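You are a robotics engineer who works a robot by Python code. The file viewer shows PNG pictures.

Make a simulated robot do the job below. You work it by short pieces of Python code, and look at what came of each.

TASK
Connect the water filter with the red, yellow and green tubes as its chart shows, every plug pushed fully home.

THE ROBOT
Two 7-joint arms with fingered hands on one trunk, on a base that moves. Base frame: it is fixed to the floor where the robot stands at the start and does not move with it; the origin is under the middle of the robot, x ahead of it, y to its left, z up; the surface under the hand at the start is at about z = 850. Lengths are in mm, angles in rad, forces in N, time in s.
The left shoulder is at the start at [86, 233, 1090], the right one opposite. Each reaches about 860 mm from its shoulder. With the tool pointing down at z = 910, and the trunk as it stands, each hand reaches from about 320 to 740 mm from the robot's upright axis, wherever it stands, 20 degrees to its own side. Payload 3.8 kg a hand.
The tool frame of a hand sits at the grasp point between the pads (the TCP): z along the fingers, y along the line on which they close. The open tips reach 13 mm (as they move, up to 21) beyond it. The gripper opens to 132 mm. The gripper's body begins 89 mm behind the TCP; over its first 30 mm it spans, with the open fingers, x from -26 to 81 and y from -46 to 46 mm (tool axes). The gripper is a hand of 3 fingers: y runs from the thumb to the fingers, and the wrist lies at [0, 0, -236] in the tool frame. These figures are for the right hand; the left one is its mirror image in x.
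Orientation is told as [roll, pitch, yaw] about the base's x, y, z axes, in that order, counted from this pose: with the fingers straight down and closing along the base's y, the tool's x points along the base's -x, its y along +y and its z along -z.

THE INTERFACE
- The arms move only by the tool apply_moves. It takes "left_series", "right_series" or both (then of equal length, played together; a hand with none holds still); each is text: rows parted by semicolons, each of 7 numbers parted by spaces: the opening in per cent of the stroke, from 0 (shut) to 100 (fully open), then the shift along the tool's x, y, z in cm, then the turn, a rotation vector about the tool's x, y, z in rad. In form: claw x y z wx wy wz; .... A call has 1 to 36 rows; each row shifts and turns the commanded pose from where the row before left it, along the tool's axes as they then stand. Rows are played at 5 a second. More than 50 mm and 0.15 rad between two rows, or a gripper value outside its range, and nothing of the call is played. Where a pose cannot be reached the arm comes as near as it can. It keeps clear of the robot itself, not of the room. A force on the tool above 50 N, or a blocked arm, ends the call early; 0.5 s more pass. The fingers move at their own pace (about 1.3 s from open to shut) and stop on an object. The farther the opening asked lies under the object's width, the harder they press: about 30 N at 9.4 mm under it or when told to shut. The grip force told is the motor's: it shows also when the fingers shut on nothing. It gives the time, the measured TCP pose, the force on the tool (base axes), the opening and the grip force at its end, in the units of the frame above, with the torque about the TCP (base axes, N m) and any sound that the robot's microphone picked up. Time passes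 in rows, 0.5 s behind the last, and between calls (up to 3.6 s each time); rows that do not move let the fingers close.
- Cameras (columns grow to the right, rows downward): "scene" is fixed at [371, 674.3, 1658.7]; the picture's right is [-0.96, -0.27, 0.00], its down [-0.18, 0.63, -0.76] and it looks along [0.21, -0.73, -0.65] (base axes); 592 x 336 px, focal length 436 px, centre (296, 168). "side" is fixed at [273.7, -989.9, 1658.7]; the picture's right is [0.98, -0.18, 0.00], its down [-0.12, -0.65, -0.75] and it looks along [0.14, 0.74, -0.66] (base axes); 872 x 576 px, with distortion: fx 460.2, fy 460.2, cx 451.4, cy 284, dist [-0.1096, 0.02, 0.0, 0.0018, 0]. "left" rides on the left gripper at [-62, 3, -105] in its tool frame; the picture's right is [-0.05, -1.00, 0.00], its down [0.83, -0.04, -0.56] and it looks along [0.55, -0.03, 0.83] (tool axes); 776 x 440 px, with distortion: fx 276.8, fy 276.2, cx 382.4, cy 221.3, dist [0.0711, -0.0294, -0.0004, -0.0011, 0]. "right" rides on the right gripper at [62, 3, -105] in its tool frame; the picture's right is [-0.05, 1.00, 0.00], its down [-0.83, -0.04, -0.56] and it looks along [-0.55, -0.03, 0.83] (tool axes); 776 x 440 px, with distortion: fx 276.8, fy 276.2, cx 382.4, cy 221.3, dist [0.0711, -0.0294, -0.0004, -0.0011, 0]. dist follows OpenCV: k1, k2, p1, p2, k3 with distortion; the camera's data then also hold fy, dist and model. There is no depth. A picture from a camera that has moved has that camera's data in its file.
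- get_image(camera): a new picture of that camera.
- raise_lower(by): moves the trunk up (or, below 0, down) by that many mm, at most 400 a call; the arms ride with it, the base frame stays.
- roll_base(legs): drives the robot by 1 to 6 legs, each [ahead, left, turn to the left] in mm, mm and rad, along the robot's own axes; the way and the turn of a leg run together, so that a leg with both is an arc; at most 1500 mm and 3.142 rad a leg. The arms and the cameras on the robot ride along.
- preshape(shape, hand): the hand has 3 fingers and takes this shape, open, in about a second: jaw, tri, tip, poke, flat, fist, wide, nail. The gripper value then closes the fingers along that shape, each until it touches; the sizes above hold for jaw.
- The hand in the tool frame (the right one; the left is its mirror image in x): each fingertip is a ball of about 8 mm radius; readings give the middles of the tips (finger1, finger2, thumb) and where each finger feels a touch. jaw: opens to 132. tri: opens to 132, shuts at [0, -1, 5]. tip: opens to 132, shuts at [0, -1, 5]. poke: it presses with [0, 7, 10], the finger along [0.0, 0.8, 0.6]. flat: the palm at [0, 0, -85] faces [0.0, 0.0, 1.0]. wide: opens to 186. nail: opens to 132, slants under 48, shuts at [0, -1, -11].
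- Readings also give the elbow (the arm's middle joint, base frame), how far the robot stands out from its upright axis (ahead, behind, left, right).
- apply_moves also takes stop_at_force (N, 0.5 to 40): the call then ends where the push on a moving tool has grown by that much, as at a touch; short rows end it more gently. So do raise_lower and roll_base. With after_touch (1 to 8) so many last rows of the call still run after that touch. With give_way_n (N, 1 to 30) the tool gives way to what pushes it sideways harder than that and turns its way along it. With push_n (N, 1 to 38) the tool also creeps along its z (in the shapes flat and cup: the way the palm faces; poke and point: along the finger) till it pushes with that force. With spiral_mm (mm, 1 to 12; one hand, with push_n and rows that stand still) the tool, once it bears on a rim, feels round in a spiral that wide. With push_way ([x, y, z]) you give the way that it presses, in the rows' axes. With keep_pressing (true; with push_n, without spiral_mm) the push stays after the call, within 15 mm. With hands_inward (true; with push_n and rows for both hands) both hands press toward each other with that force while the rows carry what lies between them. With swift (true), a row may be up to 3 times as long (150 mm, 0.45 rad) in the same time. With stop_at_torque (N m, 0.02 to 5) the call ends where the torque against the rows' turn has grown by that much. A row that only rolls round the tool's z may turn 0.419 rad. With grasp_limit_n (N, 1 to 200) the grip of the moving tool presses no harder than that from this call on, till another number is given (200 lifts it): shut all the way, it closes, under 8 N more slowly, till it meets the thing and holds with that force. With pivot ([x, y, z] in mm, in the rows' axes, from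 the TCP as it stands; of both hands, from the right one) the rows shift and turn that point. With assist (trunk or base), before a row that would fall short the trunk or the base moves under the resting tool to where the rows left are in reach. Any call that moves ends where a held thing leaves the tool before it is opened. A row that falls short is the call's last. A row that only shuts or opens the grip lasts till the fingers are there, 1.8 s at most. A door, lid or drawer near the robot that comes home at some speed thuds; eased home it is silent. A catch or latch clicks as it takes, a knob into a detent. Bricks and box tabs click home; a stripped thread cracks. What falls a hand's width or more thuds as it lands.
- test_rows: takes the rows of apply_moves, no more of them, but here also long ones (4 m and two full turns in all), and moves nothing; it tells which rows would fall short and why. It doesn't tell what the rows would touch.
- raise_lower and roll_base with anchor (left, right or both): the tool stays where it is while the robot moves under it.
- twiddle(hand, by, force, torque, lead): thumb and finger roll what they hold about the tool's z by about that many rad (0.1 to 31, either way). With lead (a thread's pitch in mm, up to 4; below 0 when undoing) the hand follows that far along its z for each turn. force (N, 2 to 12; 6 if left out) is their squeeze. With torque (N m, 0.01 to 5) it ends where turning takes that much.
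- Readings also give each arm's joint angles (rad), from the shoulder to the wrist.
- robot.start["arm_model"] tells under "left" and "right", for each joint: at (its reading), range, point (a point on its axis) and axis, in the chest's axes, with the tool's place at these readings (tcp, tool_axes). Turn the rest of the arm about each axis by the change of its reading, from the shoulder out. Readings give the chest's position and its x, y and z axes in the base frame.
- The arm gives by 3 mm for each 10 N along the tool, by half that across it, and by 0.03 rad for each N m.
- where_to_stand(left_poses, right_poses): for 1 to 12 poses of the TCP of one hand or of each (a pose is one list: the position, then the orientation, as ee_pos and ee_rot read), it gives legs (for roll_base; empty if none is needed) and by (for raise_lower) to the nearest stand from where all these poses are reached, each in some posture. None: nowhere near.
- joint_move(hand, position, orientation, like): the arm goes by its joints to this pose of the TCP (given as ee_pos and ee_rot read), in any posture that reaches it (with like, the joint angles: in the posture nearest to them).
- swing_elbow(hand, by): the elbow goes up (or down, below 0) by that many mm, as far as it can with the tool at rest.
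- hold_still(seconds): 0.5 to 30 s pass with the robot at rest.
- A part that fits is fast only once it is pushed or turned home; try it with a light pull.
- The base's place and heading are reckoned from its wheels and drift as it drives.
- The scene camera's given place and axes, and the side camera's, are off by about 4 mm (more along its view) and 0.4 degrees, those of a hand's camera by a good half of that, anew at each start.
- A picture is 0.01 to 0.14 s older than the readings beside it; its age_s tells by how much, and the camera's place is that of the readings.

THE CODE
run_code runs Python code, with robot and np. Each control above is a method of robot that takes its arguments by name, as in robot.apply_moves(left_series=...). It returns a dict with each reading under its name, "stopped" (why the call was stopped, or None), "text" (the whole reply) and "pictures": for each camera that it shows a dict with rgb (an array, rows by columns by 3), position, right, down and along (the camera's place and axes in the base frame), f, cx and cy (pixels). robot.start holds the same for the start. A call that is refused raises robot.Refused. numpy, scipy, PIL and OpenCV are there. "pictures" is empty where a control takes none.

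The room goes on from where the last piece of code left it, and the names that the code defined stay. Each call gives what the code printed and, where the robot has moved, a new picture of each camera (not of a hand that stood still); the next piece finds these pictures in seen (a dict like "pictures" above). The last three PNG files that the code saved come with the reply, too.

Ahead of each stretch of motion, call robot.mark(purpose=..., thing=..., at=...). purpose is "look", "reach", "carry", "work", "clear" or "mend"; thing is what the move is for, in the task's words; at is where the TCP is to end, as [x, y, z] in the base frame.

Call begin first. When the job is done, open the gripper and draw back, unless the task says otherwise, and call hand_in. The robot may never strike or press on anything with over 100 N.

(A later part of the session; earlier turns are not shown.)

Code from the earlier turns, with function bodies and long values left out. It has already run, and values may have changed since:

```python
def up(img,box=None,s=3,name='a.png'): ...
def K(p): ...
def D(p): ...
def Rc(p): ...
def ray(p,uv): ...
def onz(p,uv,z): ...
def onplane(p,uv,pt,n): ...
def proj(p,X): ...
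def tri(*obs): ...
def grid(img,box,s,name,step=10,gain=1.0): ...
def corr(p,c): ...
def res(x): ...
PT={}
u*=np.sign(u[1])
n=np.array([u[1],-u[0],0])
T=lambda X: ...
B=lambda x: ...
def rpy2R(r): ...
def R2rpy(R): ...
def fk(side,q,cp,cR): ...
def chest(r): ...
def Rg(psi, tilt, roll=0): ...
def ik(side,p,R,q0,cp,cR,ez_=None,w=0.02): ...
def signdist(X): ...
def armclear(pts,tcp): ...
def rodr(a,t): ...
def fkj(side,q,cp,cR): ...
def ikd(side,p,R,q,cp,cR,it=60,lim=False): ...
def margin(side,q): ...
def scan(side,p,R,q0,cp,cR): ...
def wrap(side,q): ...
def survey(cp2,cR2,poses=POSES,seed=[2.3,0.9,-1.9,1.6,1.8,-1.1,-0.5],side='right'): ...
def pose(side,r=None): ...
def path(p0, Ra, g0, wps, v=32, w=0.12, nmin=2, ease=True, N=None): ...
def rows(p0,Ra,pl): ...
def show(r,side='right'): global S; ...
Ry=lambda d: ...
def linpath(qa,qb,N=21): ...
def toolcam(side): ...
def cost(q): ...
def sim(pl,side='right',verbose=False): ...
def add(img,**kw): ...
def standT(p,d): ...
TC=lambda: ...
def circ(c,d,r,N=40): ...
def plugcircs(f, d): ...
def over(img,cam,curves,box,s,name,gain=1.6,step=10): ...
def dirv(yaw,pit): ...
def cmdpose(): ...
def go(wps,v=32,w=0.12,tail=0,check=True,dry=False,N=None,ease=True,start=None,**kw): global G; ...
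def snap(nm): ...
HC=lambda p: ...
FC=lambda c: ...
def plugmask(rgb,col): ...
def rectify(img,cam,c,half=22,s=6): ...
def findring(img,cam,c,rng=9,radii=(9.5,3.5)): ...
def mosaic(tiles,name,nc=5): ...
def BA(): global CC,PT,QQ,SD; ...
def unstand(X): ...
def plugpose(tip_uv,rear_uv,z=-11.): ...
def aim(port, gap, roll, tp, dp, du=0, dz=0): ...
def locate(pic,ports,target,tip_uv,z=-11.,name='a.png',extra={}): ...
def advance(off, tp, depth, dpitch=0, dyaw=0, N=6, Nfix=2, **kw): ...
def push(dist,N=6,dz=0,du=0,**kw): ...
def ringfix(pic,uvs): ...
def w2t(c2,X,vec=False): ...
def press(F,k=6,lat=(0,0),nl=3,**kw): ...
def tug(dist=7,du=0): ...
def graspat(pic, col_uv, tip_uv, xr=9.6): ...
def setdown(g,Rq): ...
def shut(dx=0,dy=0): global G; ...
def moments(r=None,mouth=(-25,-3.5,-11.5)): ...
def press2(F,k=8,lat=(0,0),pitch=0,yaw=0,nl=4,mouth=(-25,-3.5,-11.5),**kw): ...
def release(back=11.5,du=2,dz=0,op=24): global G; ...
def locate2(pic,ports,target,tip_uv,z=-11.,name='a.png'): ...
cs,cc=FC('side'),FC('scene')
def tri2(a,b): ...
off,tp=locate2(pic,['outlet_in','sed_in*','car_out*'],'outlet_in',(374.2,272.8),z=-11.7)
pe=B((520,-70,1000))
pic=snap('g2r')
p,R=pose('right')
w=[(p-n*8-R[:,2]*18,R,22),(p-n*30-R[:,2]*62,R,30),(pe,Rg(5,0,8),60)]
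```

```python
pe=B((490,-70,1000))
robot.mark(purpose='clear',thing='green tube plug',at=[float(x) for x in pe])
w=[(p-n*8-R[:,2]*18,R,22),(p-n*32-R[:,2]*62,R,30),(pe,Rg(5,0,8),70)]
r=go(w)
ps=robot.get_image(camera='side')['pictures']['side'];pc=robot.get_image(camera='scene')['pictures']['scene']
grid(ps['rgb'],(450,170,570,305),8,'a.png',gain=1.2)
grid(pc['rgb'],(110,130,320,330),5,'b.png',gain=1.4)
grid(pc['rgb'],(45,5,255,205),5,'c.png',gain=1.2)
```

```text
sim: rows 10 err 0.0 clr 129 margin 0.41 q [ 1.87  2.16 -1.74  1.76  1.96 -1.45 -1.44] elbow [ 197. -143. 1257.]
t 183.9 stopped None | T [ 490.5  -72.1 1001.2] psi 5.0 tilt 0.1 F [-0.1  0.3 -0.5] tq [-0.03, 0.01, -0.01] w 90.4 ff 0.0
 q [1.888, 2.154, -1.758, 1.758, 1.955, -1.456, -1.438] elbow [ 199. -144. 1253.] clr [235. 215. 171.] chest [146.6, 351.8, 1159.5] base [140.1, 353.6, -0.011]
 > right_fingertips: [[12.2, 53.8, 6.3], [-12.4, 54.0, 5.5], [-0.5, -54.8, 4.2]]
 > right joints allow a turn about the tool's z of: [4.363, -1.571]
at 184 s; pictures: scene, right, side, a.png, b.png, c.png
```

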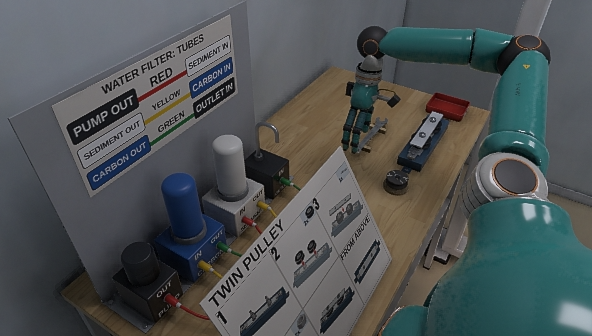

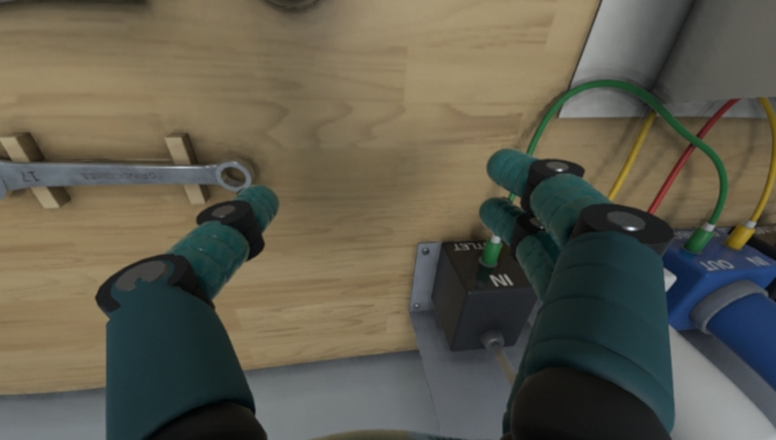

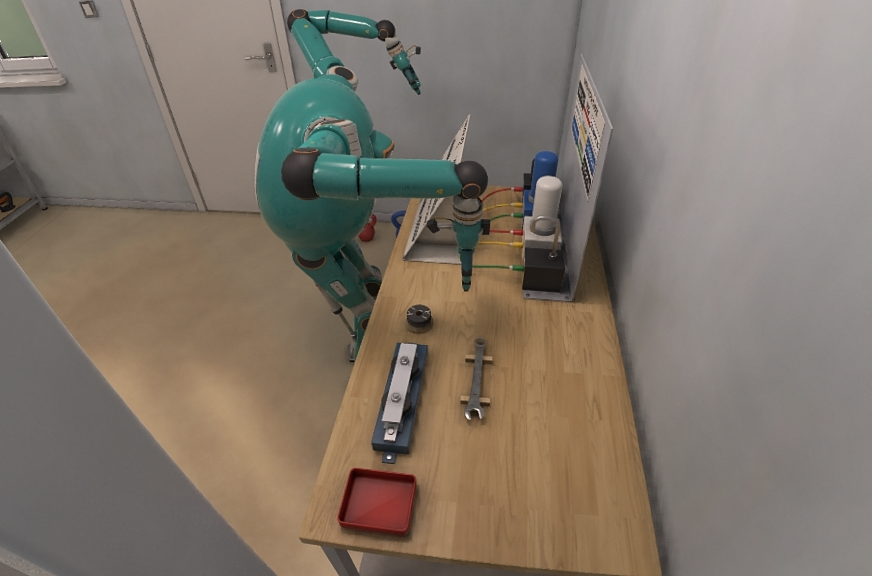

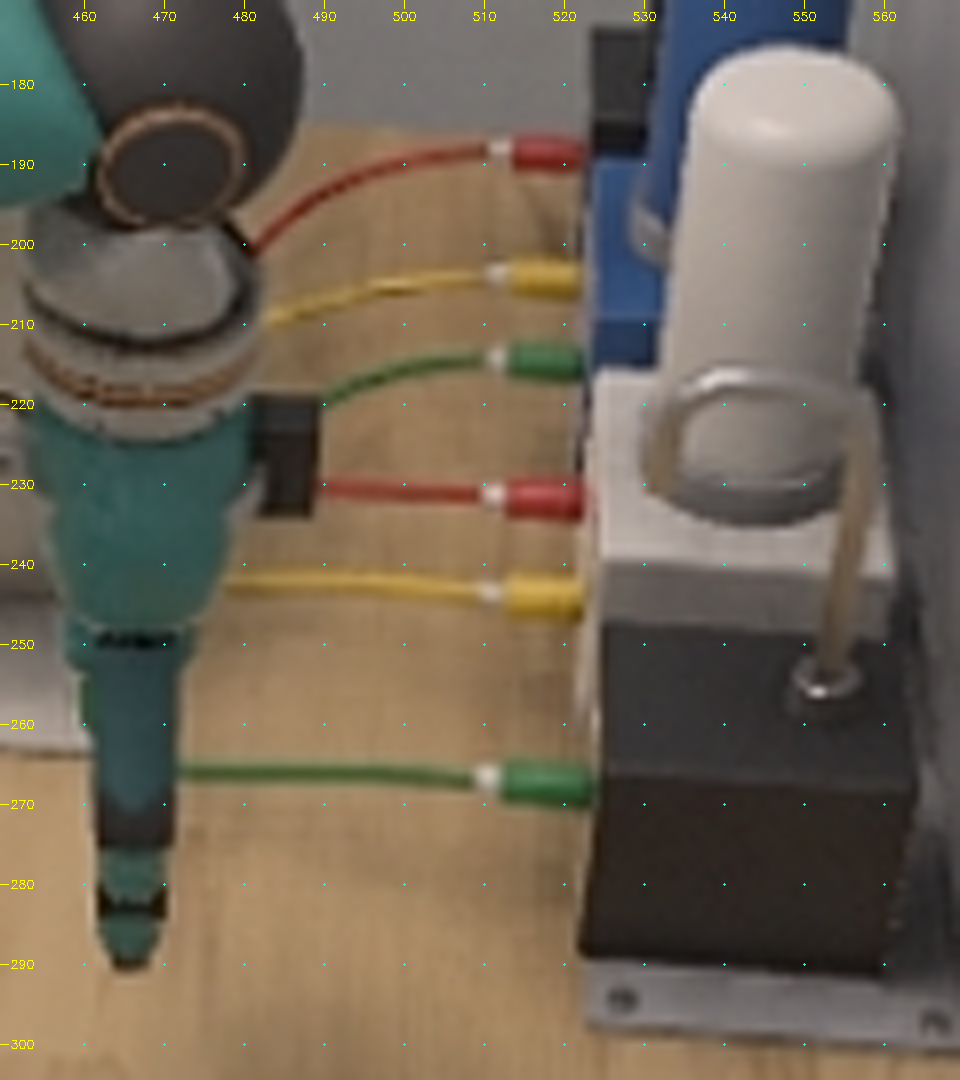

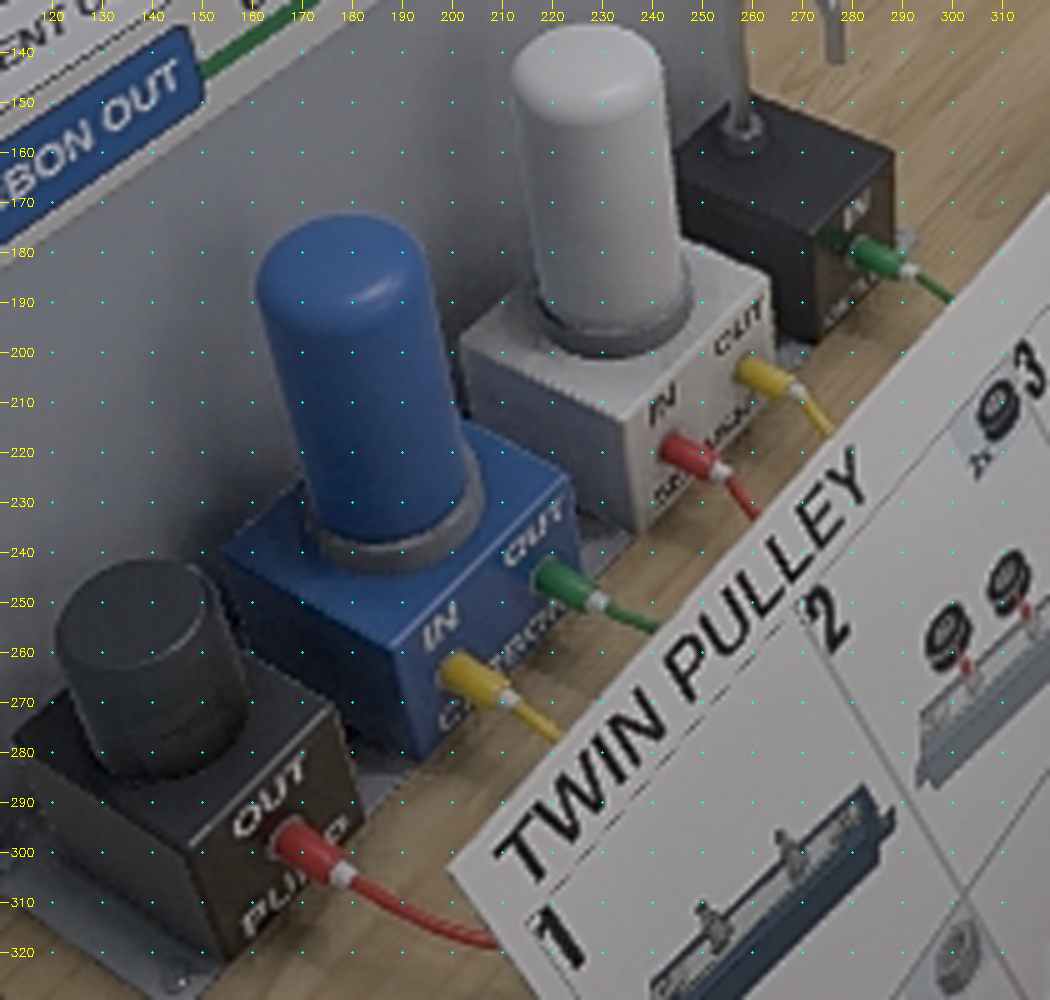

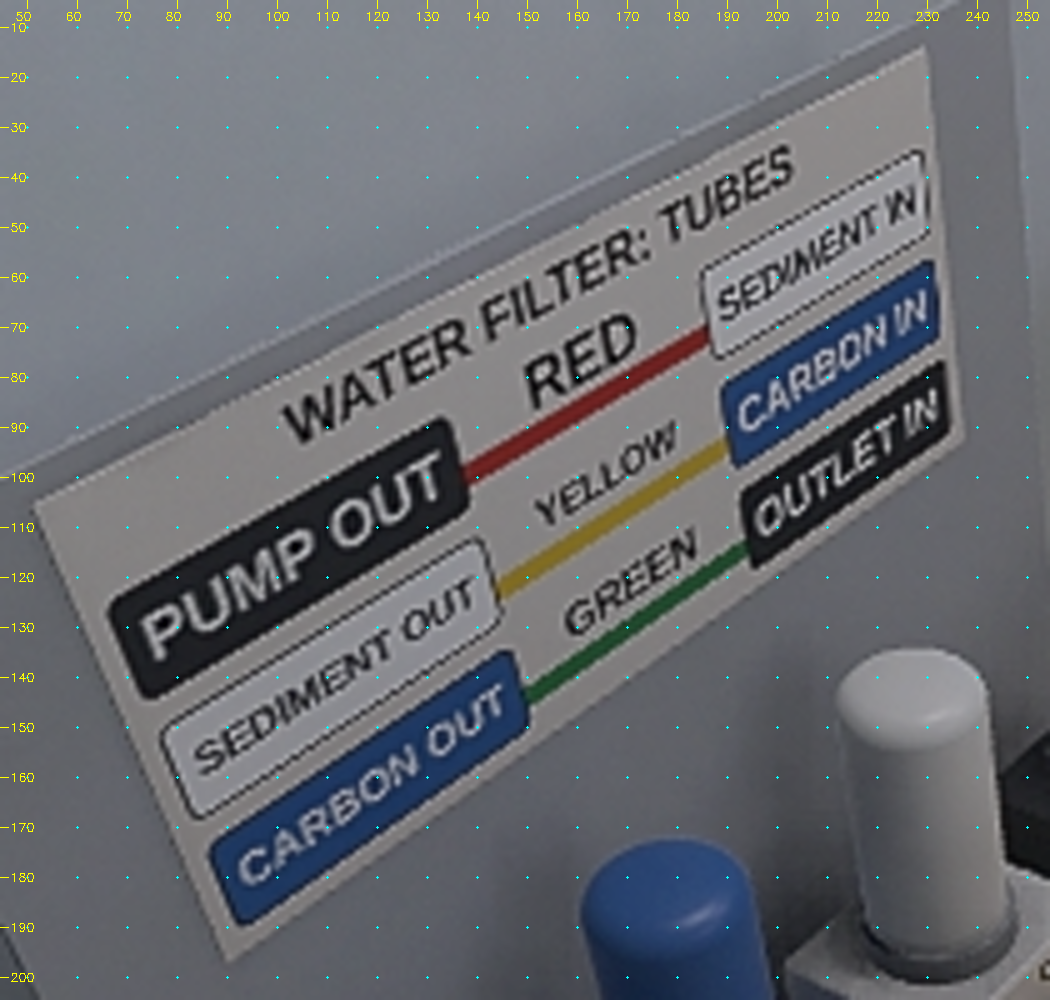

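```python
for k,uv in [('pump_out',(511.9,188)),('car_in',(511.6,203.6)),('car_out',(511.5,214.2)),('sed_in',(511.1,231.2)),('sed_out',(510.8,243.6)),('outlet_in',(510.3,266.5))]:
    X=onplane(cs,uv,PT[k],u);print(k,'collar before face',round(T(PT[k])[0]-T(X)[0],1))
from PIL import Image
a=robot.start['pictures']['side']['rgb'][100:560,290:620];b=ps['rgb'][100:560,290:620]
Image.fromarray(np.hstack([a,b])).resize((1320,920)).save('a.png')
```

```text
pump_out collar before face 33.0
car_in collar before face 32.9
car_out collar before face 32.4
sed_in collar before face 32.6
sed_out collar before face 32.6
outlet_in collar before face 32.5
at 184 s; pictures: a.png
```

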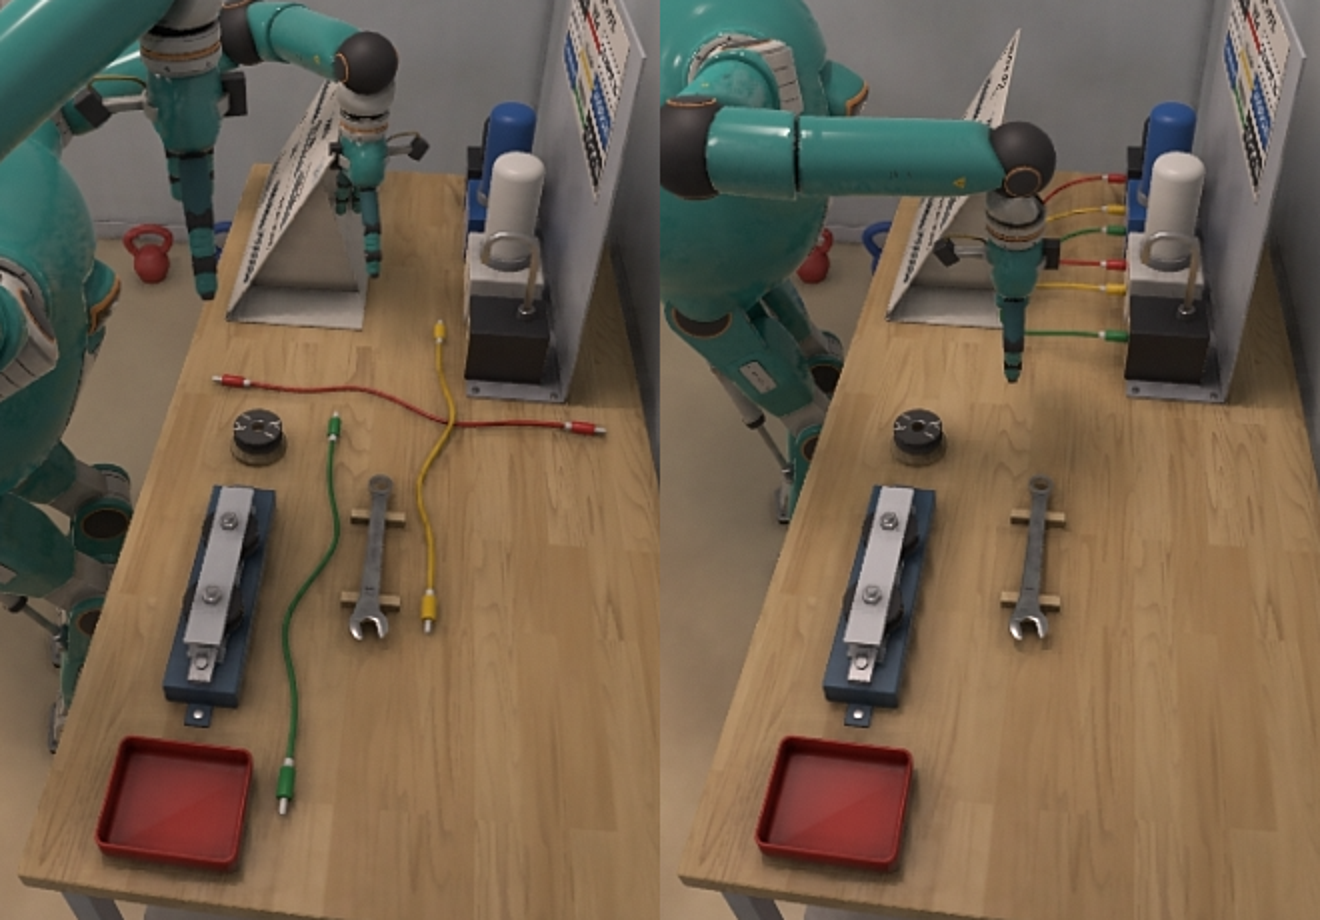

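Request:
hand_in()

```text
Handed in.
```

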